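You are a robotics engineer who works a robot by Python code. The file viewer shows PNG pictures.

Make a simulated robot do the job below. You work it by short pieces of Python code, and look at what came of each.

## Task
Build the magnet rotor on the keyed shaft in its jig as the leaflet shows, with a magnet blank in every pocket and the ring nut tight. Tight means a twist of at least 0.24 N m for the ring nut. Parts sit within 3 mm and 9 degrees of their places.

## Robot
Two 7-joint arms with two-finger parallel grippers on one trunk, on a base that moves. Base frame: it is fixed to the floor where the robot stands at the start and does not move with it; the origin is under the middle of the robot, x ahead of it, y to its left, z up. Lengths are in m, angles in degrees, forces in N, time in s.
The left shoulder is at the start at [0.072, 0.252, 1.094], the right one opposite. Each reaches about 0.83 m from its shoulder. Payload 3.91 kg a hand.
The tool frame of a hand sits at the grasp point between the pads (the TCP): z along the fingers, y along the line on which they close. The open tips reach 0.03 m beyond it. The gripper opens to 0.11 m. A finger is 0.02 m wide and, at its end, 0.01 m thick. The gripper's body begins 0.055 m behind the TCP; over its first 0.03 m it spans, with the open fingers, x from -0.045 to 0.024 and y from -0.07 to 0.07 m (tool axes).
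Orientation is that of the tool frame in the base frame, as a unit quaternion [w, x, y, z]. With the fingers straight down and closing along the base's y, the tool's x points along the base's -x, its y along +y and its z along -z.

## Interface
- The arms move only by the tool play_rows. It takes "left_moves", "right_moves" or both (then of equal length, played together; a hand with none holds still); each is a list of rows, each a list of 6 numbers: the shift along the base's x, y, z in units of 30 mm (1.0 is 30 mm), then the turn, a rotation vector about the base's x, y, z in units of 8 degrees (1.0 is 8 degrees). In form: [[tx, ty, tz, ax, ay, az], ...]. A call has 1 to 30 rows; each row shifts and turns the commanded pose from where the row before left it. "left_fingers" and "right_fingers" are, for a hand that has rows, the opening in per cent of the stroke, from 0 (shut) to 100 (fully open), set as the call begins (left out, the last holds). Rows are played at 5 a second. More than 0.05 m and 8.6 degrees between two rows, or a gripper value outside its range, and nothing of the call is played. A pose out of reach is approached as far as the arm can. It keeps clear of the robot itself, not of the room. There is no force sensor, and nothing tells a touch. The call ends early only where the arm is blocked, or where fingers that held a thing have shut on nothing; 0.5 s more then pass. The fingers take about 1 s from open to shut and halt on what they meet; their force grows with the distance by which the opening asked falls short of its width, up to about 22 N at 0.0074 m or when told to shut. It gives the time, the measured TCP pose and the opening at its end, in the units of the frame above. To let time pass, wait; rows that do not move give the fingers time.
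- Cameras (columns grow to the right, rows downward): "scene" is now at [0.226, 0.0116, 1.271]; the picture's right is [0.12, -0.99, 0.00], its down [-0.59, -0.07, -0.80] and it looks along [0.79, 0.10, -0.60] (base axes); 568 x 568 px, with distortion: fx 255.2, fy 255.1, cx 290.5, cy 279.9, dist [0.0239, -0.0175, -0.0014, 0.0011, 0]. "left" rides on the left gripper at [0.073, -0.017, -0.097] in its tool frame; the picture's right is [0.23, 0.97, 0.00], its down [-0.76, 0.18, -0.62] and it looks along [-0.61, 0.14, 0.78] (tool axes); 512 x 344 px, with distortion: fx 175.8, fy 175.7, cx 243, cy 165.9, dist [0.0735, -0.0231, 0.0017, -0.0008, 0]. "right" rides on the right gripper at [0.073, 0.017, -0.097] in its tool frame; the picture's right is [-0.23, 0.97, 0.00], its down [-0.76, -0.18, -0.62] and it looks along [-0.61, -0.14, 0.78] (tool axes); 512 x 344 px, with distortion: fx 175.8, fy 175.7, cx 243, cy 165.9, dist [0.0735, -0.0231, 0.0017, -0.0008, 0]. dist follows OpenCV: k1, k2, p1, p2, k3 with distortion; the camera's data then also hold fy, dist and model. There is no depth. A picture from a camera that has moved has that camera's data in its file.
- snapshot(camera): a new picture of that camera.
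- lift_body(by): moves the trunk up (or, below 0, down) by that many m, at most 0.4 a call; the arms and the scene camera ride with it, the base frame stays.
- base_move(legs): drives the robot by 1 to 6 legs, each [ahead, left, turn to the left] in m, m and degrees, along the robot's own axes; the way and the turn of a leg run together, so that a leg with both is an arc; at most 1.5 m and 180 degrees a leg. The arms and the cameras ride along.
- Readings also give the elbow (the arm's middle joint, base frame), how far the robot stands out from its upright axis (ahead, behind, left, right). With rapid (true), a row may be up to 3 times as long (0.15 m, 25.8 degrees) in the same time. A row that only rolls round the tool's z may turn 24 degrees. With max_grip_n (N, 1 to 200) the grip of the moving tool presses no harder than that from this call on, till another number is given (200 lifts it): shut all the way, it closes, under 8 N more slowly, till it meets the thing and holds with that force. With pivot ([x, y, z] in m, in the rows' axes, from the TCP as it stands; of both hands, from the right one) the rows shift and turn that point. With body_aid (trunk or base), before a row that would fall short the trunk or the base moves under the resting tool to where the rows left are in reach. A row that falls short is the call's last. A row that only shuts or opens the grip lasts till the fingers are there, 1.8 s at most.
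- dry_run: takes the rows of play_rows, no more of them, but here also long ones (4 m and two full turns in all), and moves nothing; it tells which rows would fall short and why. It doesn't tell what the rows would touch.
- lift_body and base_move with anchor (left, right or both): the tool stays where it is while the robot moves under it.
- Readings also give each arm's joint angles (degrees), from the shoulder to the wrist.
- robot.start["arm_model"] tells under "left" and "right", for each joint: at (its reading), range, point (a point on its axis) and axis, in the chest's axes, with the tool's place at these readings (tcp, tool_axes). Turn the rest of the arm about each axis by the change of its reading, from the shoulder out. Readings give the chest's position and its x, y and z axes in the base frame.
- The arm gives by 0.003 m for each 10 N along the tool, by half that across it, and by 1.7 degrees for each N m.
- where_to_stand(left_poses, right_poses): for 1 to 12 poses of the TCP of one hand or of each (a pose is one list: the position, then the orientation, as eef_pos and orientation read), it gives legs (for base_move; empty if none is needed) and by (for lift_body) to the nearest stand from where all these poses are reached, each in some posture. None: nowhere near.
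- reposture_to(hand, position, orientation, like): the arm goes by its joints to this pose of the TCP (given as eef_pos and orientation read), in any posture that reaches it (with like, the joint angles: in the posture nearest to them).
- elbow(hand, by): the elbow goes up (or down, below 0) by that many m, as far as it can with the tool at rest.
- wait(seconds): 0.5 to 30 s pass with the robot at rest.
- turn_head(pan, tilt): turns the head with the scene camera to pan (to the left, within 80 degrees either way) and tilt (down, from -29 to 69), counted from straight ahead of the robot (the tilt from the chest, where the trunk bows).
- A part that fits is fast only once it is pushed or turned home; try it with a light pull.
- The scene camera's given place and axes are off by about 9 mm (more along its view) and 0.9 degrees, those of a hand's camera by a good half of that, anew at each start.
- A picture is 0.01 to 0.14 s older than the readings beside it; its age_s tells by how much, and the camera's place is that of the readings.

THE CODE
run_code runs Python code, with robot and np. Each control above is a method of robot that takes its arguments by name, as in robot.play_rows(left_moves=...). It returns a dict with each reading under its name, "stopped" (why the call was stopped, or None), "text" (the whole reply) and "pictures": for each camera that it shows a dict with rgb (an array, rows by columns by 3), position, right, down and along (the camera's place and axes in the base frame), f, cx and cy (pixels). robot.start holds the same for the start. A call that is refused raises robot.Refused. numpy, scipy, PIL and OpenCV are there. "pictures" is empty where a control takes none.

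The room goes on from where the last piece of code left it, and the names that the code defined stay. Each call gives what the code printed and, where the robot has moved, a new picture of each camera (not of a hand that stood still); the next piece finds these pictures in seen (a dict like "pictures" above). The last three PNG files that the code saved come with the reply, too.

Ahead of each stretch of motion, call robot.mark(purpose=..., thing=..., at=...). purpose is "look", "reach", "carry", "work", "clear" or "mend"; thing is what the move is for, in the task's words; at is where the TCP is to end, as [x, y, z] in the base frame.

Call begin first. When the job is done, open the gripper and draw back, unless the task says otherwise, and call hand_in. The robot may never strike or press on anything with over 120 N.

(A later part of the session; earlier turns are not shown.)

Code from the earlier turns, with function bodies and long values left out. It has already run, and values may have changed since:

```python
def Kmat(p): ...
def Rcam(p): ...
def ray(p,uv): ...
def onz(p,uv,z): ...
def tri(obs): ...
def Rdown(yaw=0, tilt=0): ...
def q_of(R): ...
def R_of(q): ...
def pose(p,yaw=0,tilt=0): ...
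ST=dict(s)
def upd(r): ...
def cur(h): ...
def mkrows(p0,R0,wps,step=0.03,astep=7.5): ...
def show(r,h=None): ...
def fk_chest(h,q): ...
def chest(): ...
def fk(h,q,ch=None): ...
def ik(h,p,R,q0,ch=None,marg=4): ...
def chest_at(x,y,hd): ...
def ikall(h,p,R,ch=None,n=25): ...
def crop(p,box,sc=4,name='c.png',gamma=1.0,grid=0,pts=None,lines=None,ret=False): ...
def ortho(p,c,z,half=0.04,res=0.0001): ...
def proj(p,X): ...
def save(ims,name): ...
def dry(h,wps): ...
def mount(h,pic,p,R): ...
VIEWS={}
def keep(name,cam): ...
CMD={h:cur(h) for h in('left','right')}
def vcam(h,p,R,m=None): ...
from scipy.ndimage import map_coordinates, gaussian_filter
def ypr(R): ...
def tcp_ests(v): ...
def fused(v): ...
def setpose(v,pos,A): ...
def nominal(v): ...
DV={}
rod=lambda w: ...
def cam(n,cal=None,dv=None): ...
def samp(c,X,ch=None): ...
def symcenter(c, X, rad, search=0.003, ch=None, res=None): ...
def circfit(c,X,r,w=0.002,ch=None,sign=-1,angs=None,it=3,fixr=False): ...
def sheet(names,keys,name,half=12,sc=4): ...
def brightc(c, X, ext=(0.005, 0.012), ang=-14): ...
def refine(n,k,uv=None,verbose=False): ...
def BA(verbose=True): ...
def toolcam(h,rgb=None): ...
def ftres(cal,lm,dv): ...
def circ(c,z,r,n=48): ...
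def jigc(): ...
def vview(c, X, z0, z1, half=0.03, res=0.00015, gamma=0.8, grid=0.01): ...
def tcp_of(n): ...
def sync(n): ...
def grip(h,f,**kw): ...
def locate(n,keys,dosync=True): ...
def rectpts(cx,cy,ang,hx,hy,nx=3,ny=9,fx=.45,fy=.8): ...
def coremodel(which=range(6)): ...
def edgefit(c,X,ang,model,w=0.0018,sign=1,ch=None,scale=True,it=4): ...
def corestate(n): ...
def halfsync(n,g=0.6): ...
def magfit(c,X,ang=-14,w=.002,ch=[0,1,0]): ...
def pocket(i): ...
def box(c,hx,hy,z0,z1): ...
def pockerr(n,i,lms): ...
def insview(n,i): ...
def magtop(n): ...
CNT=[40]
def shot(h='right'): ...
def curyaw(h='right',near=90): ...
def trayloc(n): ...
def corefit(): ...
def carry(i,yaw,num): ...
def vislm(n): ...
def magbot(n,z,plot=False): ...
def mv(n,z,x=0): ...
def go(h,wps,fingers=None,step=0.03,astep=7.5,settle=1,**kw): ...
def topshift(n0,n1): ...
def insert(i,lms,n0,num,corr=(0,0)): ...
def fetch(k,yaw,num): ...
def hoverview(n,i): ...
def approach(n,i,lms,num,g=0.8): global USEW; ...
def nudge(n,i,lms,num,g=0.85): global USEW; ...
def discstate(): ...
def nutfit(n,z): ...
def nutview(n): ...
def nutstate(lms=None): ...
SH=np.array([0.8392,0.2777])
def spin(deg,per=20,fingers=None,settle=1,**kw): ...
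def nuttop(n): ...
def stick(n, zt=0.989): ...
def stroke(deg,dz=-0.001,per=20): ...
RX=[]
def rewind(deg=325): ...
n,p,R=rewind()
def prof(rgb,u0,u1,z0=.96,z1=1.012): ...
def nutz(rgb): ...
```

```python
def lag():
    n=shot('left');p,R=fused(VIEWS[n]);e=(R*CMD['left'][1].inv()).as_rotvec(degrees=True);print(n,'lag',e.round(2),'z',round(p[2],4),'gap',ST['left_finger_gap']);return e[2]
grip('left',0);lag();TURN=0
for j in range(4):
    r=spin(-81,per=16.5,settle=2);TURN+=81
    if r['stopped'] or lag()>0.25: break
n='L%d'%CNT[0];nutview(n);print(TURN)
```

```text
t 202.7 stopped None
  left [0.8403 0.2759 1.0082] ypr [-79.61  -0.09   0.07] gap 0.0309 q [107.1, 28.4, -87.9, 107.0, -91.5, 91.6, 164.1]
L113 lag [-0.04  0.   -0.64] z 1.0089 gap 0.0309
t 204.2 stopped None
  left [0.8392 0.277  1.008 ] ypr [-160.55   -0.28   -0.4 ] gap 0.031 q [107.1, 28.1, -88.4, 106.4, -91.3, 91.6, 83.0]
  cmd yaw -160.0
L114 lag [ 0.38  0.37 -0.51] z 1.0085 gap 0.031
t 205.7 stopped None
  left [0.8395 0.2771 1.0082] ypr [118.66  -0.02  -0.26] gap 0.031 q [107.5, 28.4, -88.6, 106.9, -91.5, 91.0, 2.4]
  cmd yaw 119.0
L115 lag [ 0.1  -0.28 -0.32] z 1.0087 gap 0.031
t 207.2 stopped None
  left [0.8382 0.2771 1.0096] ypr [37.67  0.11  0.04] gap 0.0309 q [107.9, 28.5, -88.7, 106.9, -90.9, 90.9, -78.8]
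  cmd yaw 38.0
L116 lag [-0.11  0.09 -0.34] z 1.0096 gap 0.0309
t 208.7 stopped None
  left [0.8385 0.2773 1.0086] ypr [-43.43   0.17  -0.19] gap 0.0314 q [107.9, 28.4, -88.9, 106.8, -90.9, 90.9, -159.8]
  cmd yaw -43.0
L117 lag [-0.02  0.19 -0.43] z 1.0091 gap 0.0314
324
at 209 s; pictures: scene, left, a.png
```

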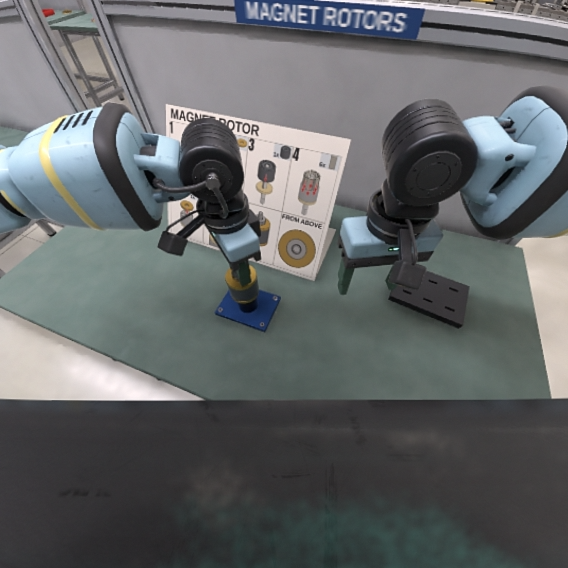

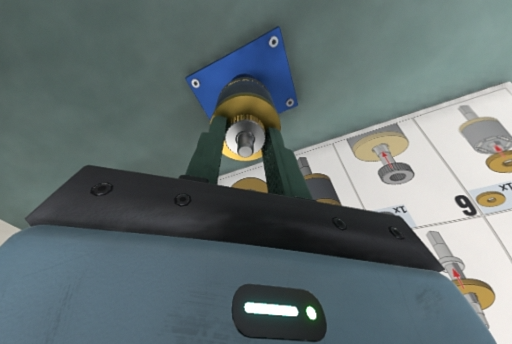

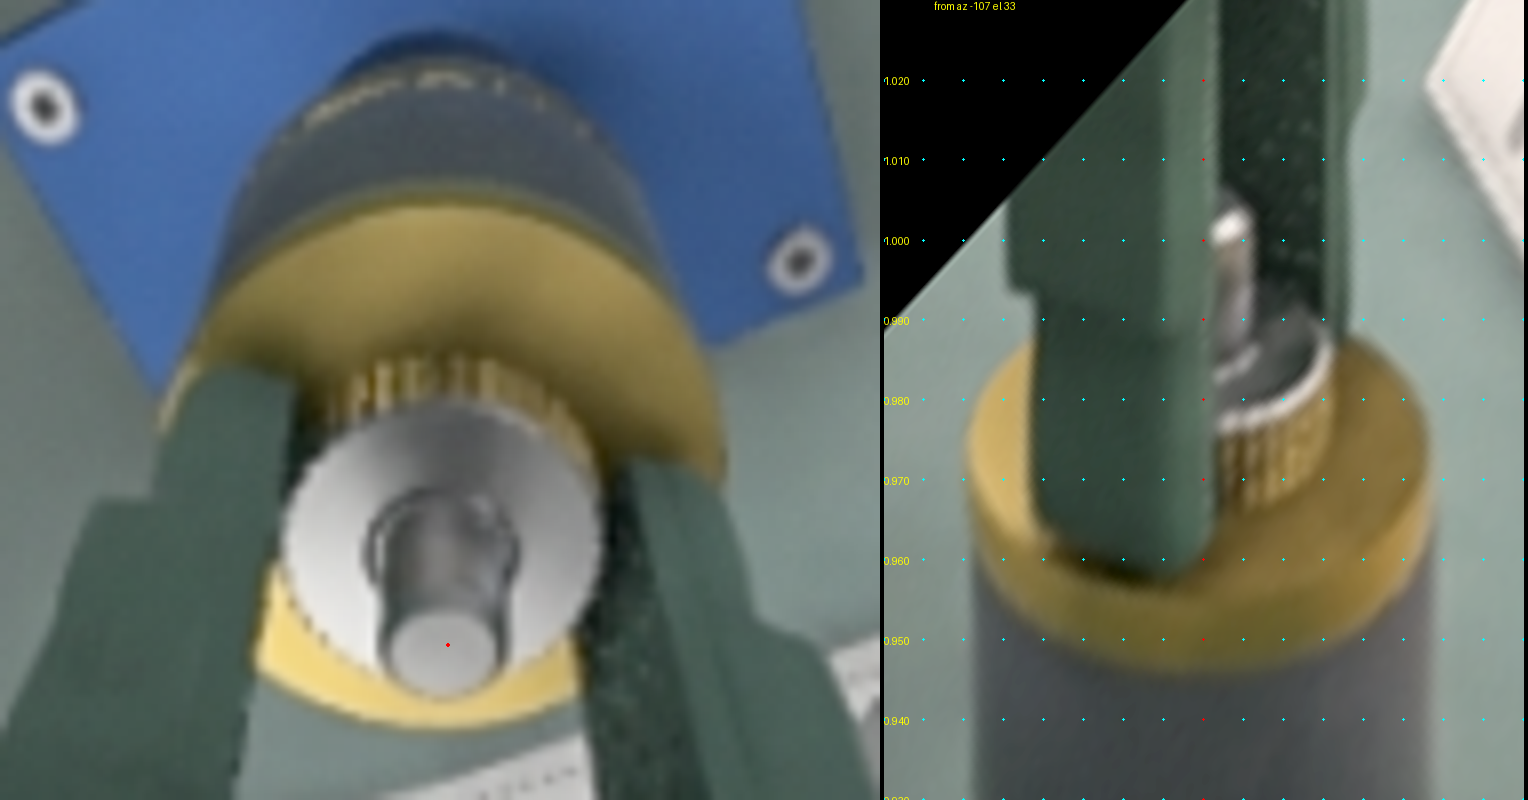

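```python
grip('left',38);lag();r=spin(144,per=23.5,settle=2)
n=shot('left');nutview(n);RX.append(VIEWS['Rx']['rgb']);print([nutz(x) for x in RX])
def rv(rgb):
    c=dict(cam('RO'));c['rgb']=rgb;return vview(c,SH.tolist()+[0],.95,1.01,0.022,res=.00008,grid=.005)
save([rv(x) for x in RX],'b.png')
```

```text
t 209.5 stopped None
  left [0.8384 0.2771 1.0086] ypr [-43.43   0.17  -0.19] gap 0.0421 q [108.8, 28.4, -89.9, 106.8, -90.4, 90.0, -159.8]
L118 lag [-0.04  0.15 -0.42] z 1.0093 gap 0.0421
t 211.4 stopped None
  left [0.8392 0.2767 1.0089] ypr [100.55   0.09  -0.07] gap 0.0421 q [108.2, 28.4, -89.3, 107.0, -91.1, 90.4, -15.7]
  cmd yaw 101.0
[(np.float64(0.97775), np.float64(1.0), np.float64(22.25)), (np.float64(0.9767), np.float64(0.99985), np.float64(23.15)), (np.float64(0.9763), np.float64(1.0), np.float64(23.7))]
at 211 s; pictures: scene, left, a.png, b.png
```

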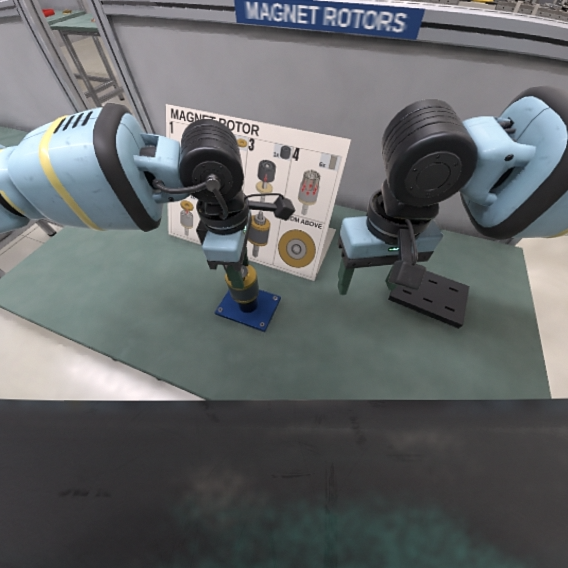

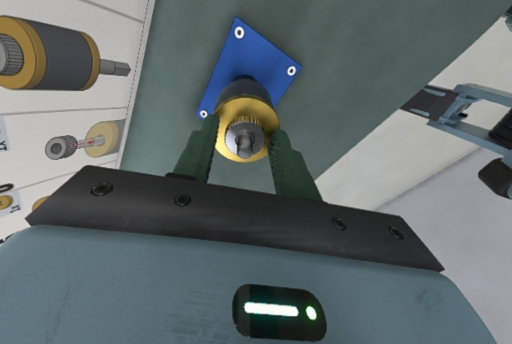

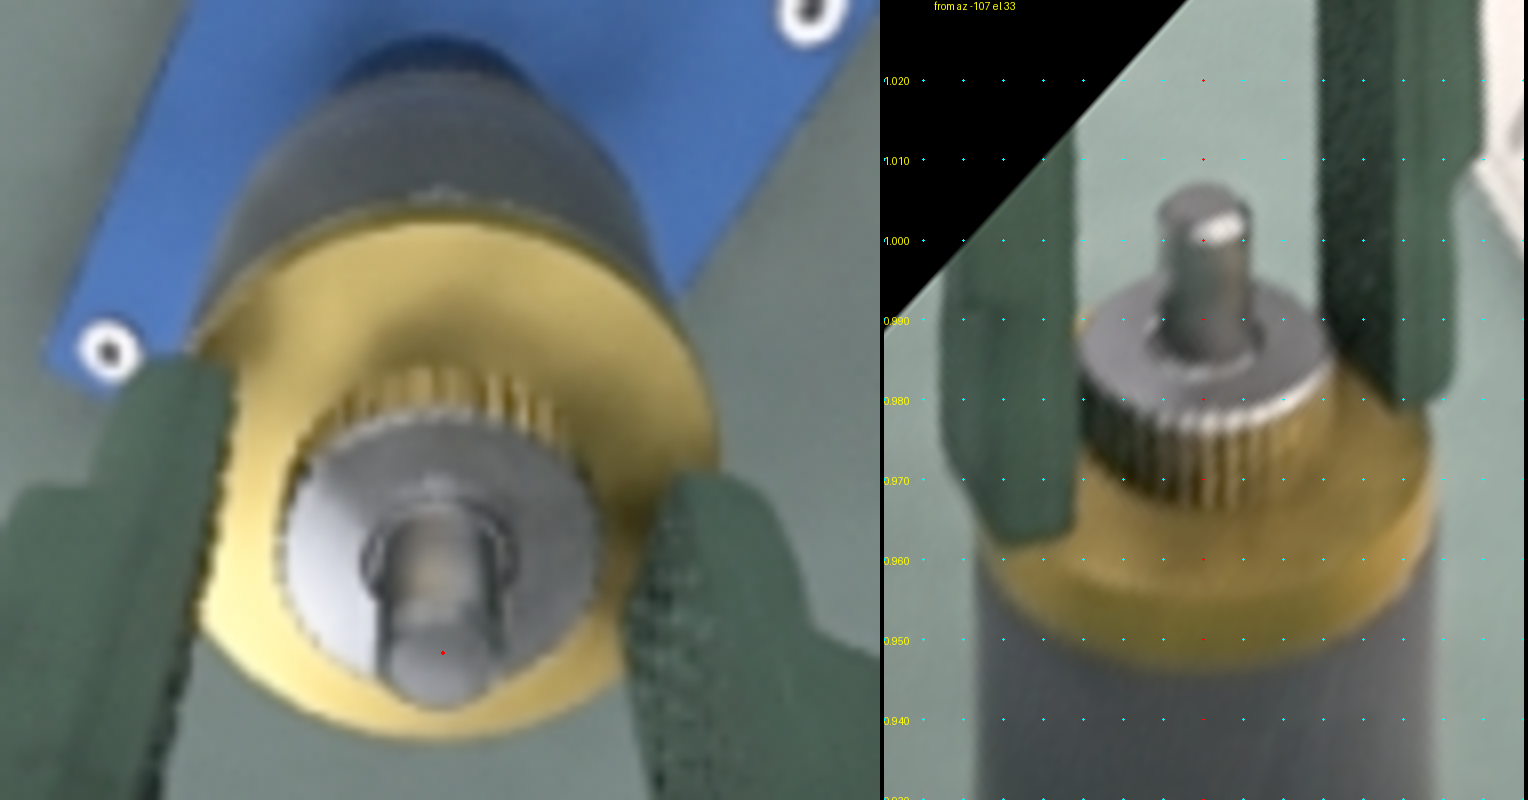

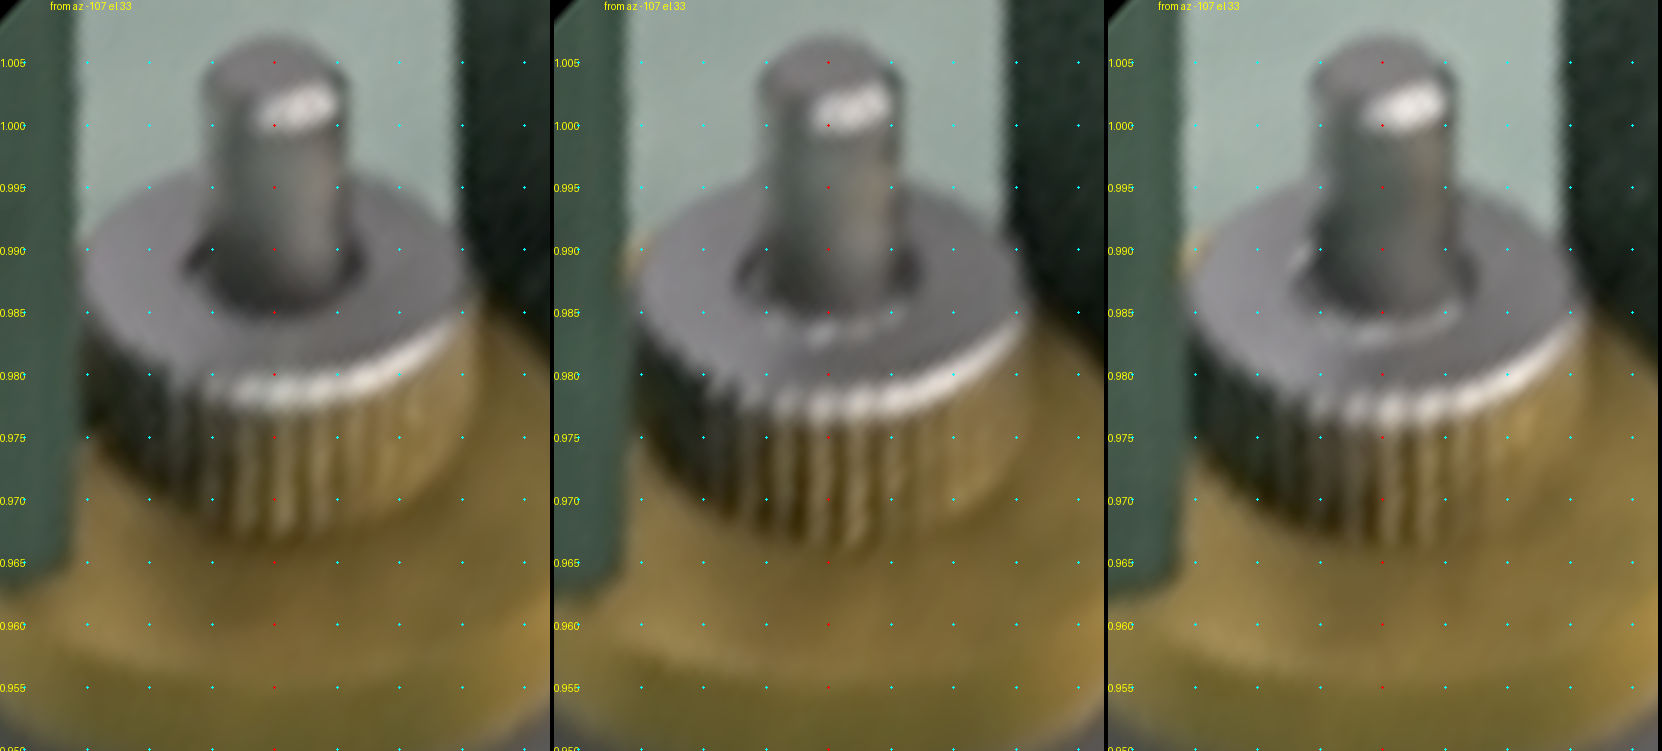

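```python
def knurl():
    keep('Rx','right');c=dict(cam('RO'));c['rgb']=VIEWS['Rx']['rgb'];KN.append(c['rgb'])
    f=(SH-c['position'][:2]);f/=np.linalg.norm(f);rt=np.array([f[1],-f[0],0])
    u=np.linspace(-.009,.009,361);I=samp(c,np.r_[SH,0]+u[None,:,None]*rt+np.linspace(.9965,.9995,10)[:,None,None]*np.array([0,0,1.]),[0,1,0]).mean(0);g=np.gradient(I)
    uc=(u[:120][g[:120].argmin()]+u[240:][g[240:].argmax()])/2
    a0=np.arctan2(-f[1],-f[0]);a=np.radians(np.linspace(-15,35,201));ctr=np.r_[SH,0]+uc*rt
    G=ctr+0.0153*np.stack([np.cos(a0+a),np.sin(a0+a),0*a],-1)[None]+np.linspace(.979,.985,12)[:,None,None]*np.array([0,0,1.])
    I=samp(c,G).mean(0);I=(I-gaussian_filter(I,25))*np.hanning(201);Ns=np.arange(24,50);A=[abs((I*np.exp(-1j*k*a)).sum()) for k in Ns]
    ph=-np.angle((I*np.exp(-1j*36*a)).sum())/36;print('   knurl ribs',Ns[np.argmax(A)],'phase deg',round(np.degrees(ph),2),'shaft u',round(uc*1000,2))
KN=[];knurl()
grip('left',0);lag();knurl()
for d in(-4,-8.5,-12.5):
    r=spin(d,per=4.3,settle=0);lag();knurl()
save([rv(x).resize((340,464)) for x in KN],'b.png')
```

```text
knurl ribs 34 phase deg 2.34 shaft u 0.0
t 212.2 stopped None
  left [0.8388 0.2764 1.009 ] ypr [100.46  -0.04  -0.41] gap 0.031 q [108.2, 28.5, -89.3, 107.3, -91.2, 90.3, -15.6]
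L120 lag [ 0.06 -0.39 -0.61] z 1.0084 gap 0.031
   knurl ribs 33 phase deg 2.69 shaft u -0.55
t 213.2 stopped None
  left [0.839  0.2769 1.0091] ypr [96.65  0.02 -0.32] gap 0.0309 q [108.1, 28.5, -89.2, 107.2, -91.1, 90.4, -19.5]
  cmd yaw 97.0
L121 lag [-0.   -0.25 -0.37] z 1.0087 gap 0.0309
   knurl ribs 34 phase deg 1.79 shaft u -0.25
t 214.1 stopped None
  left [0.8391 0.2762 1.0094] ypr [88.54 -0.08 -0.24] gap 0.0312 q [108.1, 28.3, -89.1, 107.0, -91.1, 90.6, -27.7]
  cmd yaw 88.5
L122 lag [ 0.04 -0.23 -0.02] z 1.0091 gap 0.0312
   knurl ribs 34 phase deg 1.83 shaft u 0.0
t 215.5 stopped None
  left [0.8376 0.2776 1.0079] ypr [75.87  0.14 -0.18] gap 0.0312 q [108.0, 28.5, -88.9, 107.0, -91.0, 90.7, -40.4]
  cmd yaw 76.0
L123 lag [-0.13 -0.09 -0.12] z 1.0092 gap 0.0312
   knurl ribs 33 phase deg 1.91 shaft u 0.0
at 216 s; pictures: scene, left, b.png
```

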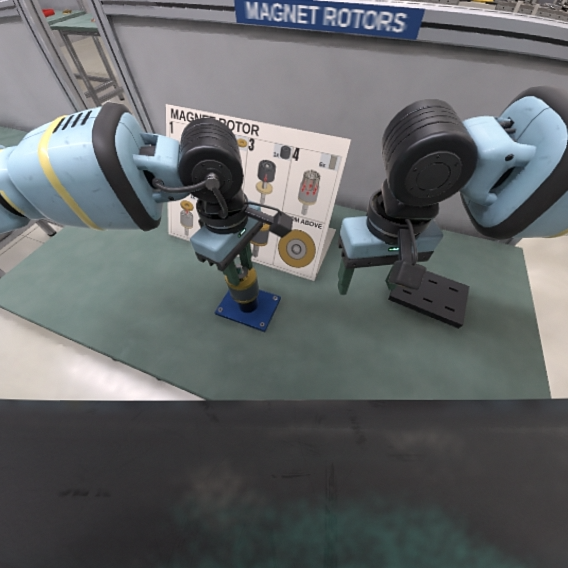

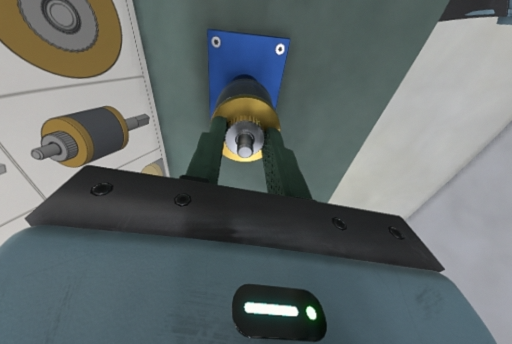

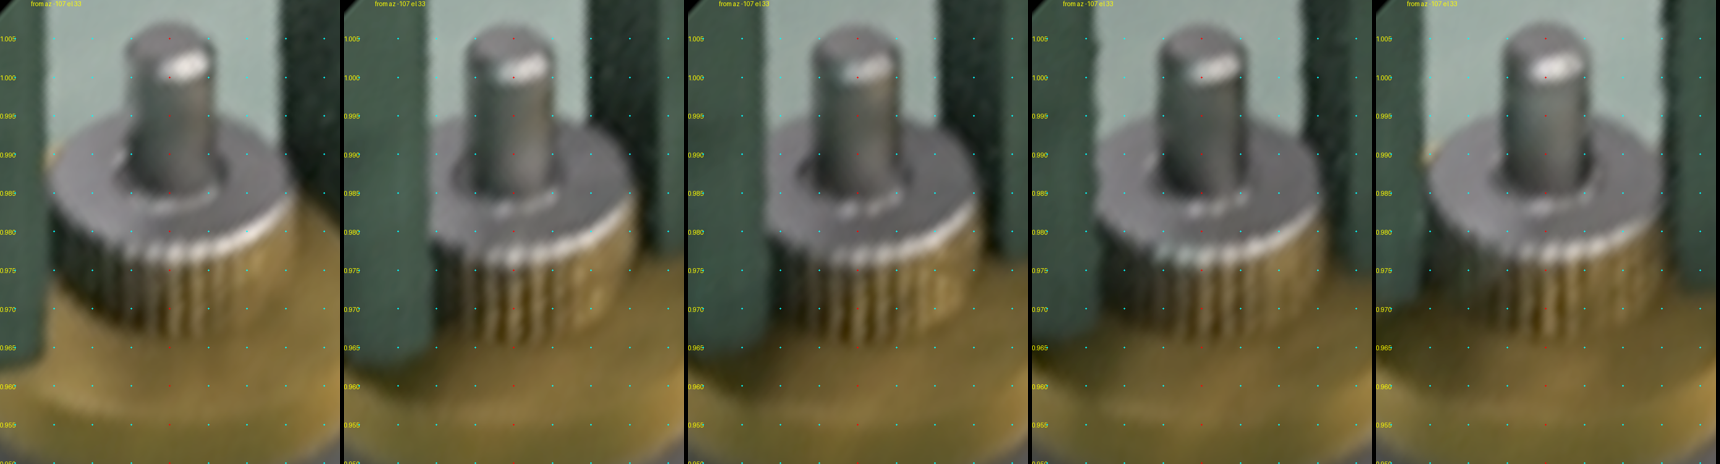

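```python
n0=shot('left');locate(n0,['sFR','sBR'],False);z0=tcp_of(n0)[0][2];nutfit(n0,0.0225)
r=go('left',[(CMD['left'][0]+[0,0,-0.0065],None,0.0033)],settle=1)
n1=shot('left');locate(n1,['sFR','sBR'],False);z1=tcp_of(n1)[0][2];nutfit(n1,0.0225);knurl()
print(z0,z1,'force N',(0.0065-(z0-z1))/0.0003,'torque',(0.0065-(z0-z1))/0.0003*0.0155)
save([rv(x) for x in KN[-2:]],'b.png')
```

```text
locate L124 [-0.01 -1.22  0.01] [-0.09  0.   -0.02] res [0.04 0.12]
nut [-0.0012  0.0001  0.0225] 14.96 bore [-0.0017  0.0003  0.0225] 7.6
t 216.2 stopped None
  left [0.8393 0.2769 1.0101] ypr [75.62 -0.02 -0.16] gap 0.0314 q [107.8, 28.4, -88.9, 106.9, -91.3, 90.6, -40.7]
locate L125 [-0.45 -1.25 -0.24] [-0.1   0.03  0.01] res [0.1  0.07]
nut [-0.0015  0.0001  0.0225] 14.94 bore [-0.0019  0.0003  0.0225] 7.61
   knurl ribs 33 phase deg 2.21 shaft u 0.68
1.0091437066286335 1.0091228961646568 force N 21.597298453410907 torque 0.3347581260278691
at 216 s; pictures: scene, b.png
```

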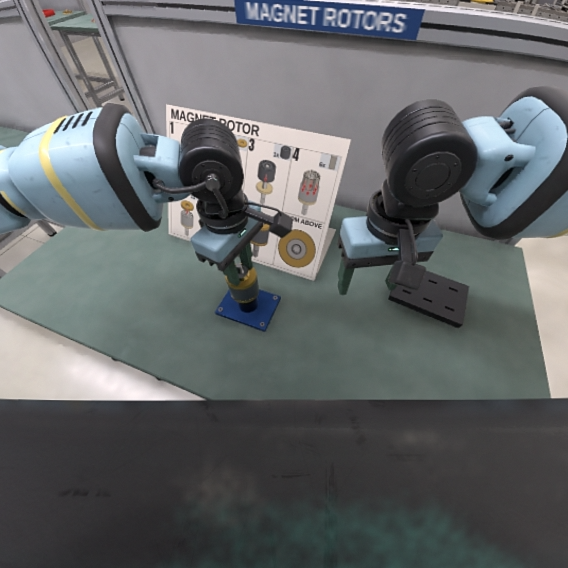

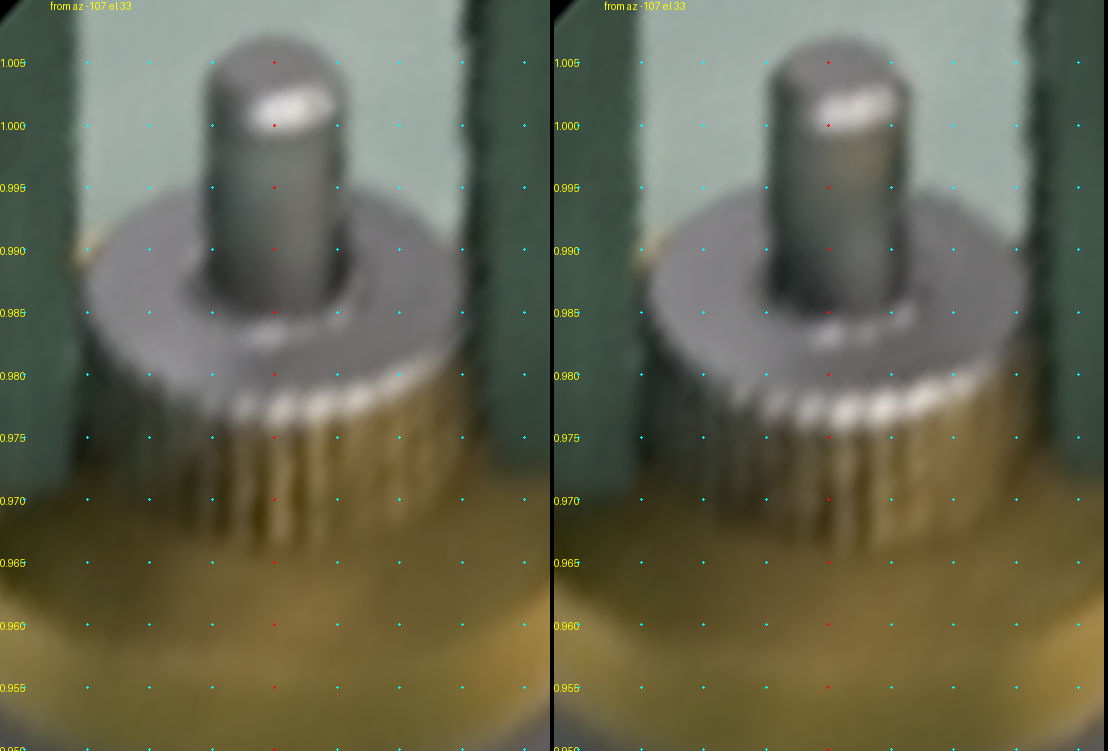

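```python
robot.mark(purpose='clear',thing='ring nut',at=[0.77,0.50,1.08])
r=go('left',[(CMD['left'][0]+[0,0,0.0065],None,0.007)],settle=0)
grip('left',50)
p0=CMD['left'][0]
r=go('left',[((p0[0],p0[1],1.052),None,0.023),((0.77,0.50,1.085),Rdown(-5),0.03)],fingers=100,astep=8.3,settle=2)
nl=shot('left');locate(nl,['sFR','sFL','sBL'],False);keep('RO','right');DV.pop('RO');locate('RO',['sFR','sBR','sFL'],False);keep('Sx','scene')
save([vview(cam(m),SH.tolist()+[0],.875,1.02,0.04) for m in[nl,'RO','Sx']],'a.png')
for m in[nl,'RO']:print(circfit(cam(m),(*SH,0.976),0.029,0.002,ch=[1,0,-.3])[:3],circfit(cam(m),(*SH,0.9863),0.0152,0.002,ch=[-1,0,1])[:3])
```

```text
t 216.9 stopped None
  left [0.8393 0.277  1.0101] ypr [75.62 -0.09 -0.07] gap 0.031 q [107.9, 28.5, -88.9, 107.0, -91.1, 90.7, -40.5]
t 217.4 stopped None
  left [0.8394 0.277  1.0102] ypr [75.46  0.07 -0.09] gap 0.0549 q [107.8, 28.5, -88.9, 107.0, -91.2, 90.7, -40.8]
t 220.4 stopped None
  left [0.7694 0.4989 1.0843] ypr [-5.73  0.11 -0.01] gap 0.1092 q [112.3, 63.4, -80.4, 113.6, -83.8, 100.7, -149.6]
locate L126 [ 0.12 -0.2  -0.14] [-0.01 -0.02 -0.03] res [0.04 0.17 0.52]
locate RO [-0.51  0.22 -0.19] [-0.    0.04  0.04] res [0.03 0.12 0.04]
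(array([0.8391, 0.277 , 0.976 ]), np.float64(0.028763859353086618), np.float64(0.14239635433156184)) (array([0.8385, 0.2777, 0.9863]), np.float64(0.015819786616303337), np.float64(0.24728844769522293))
(array([0.8391, 0.2786, 0.976 ]), np.float64(0.02877720203727352), np.float64(0.1984887546147892)) (array([0.8387, 0.2772, 0.9863]), np.float64(0.015782273134046846), np.float64(0.3320753004197735))
at 220 s; pictures: scene, left, a.png
```

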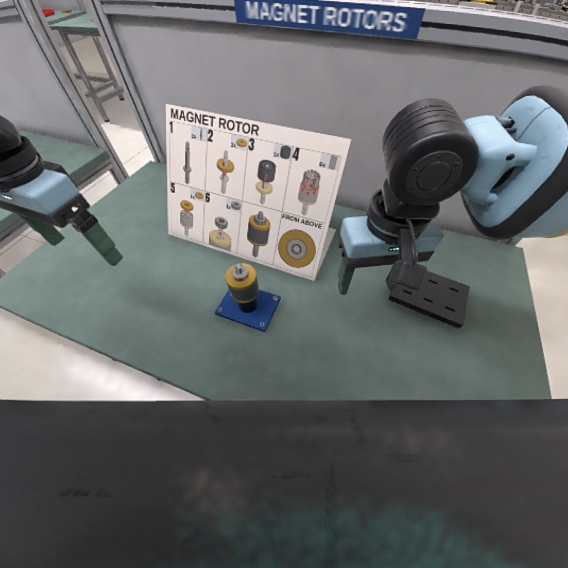

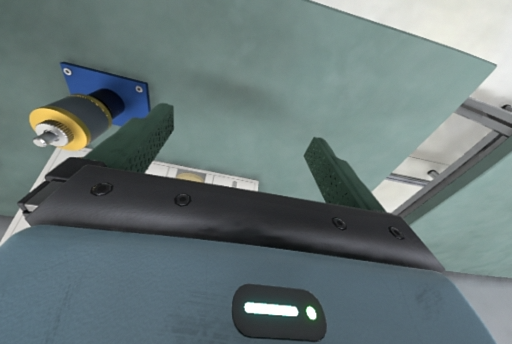

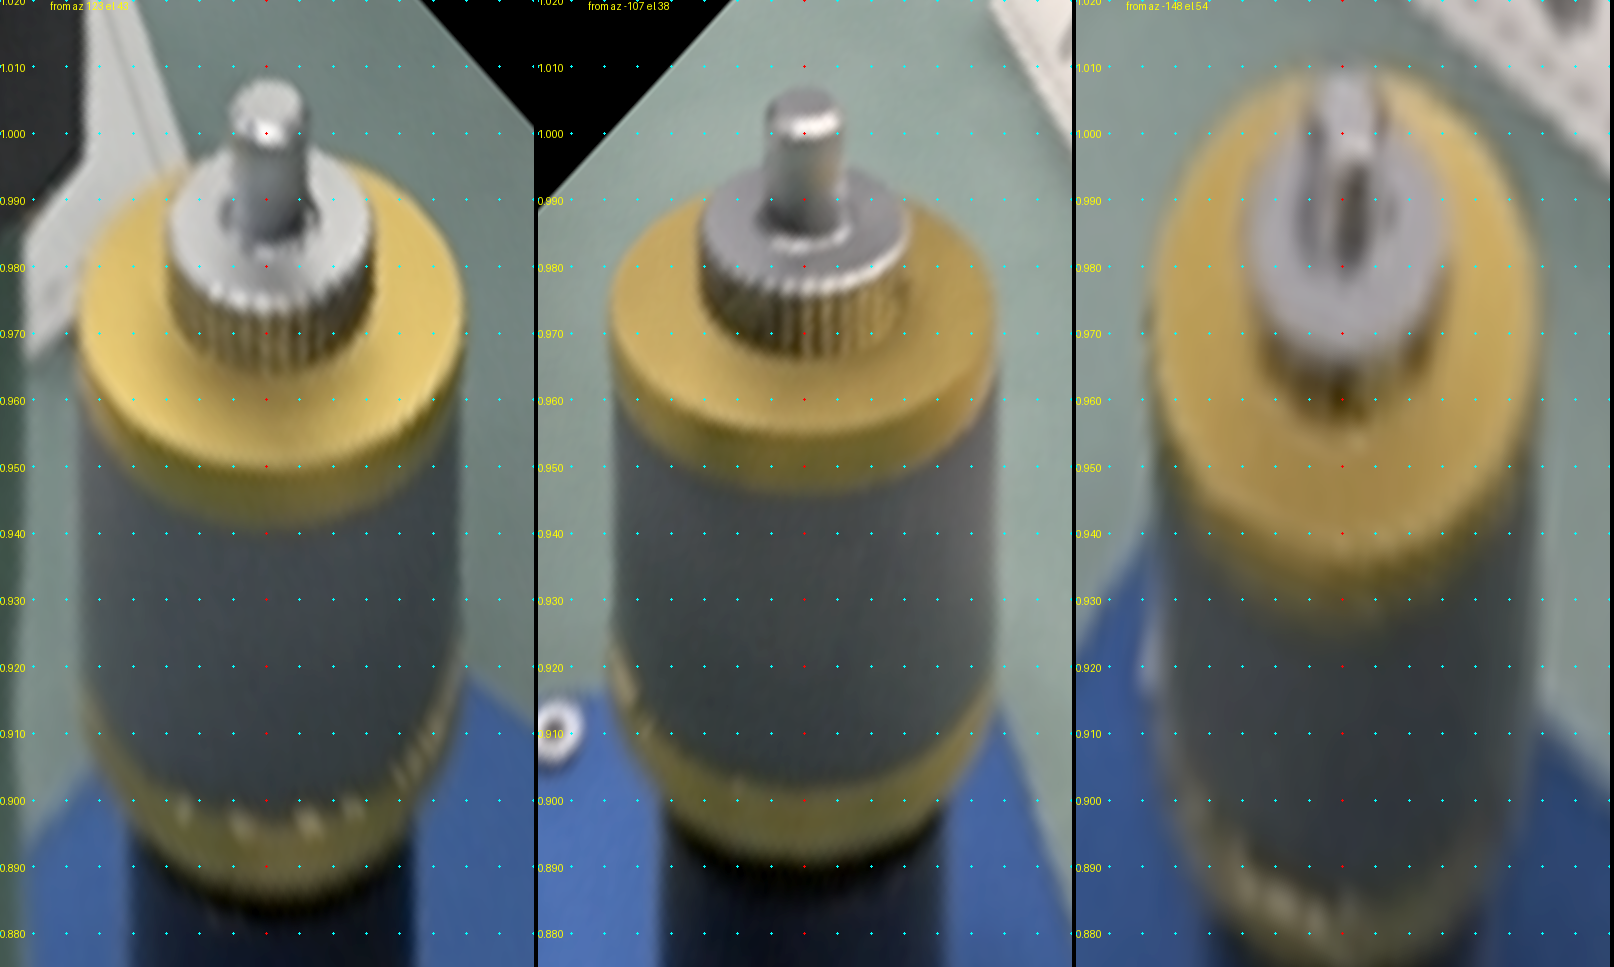

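Request:
hand_in()

```text
Handed in.
```

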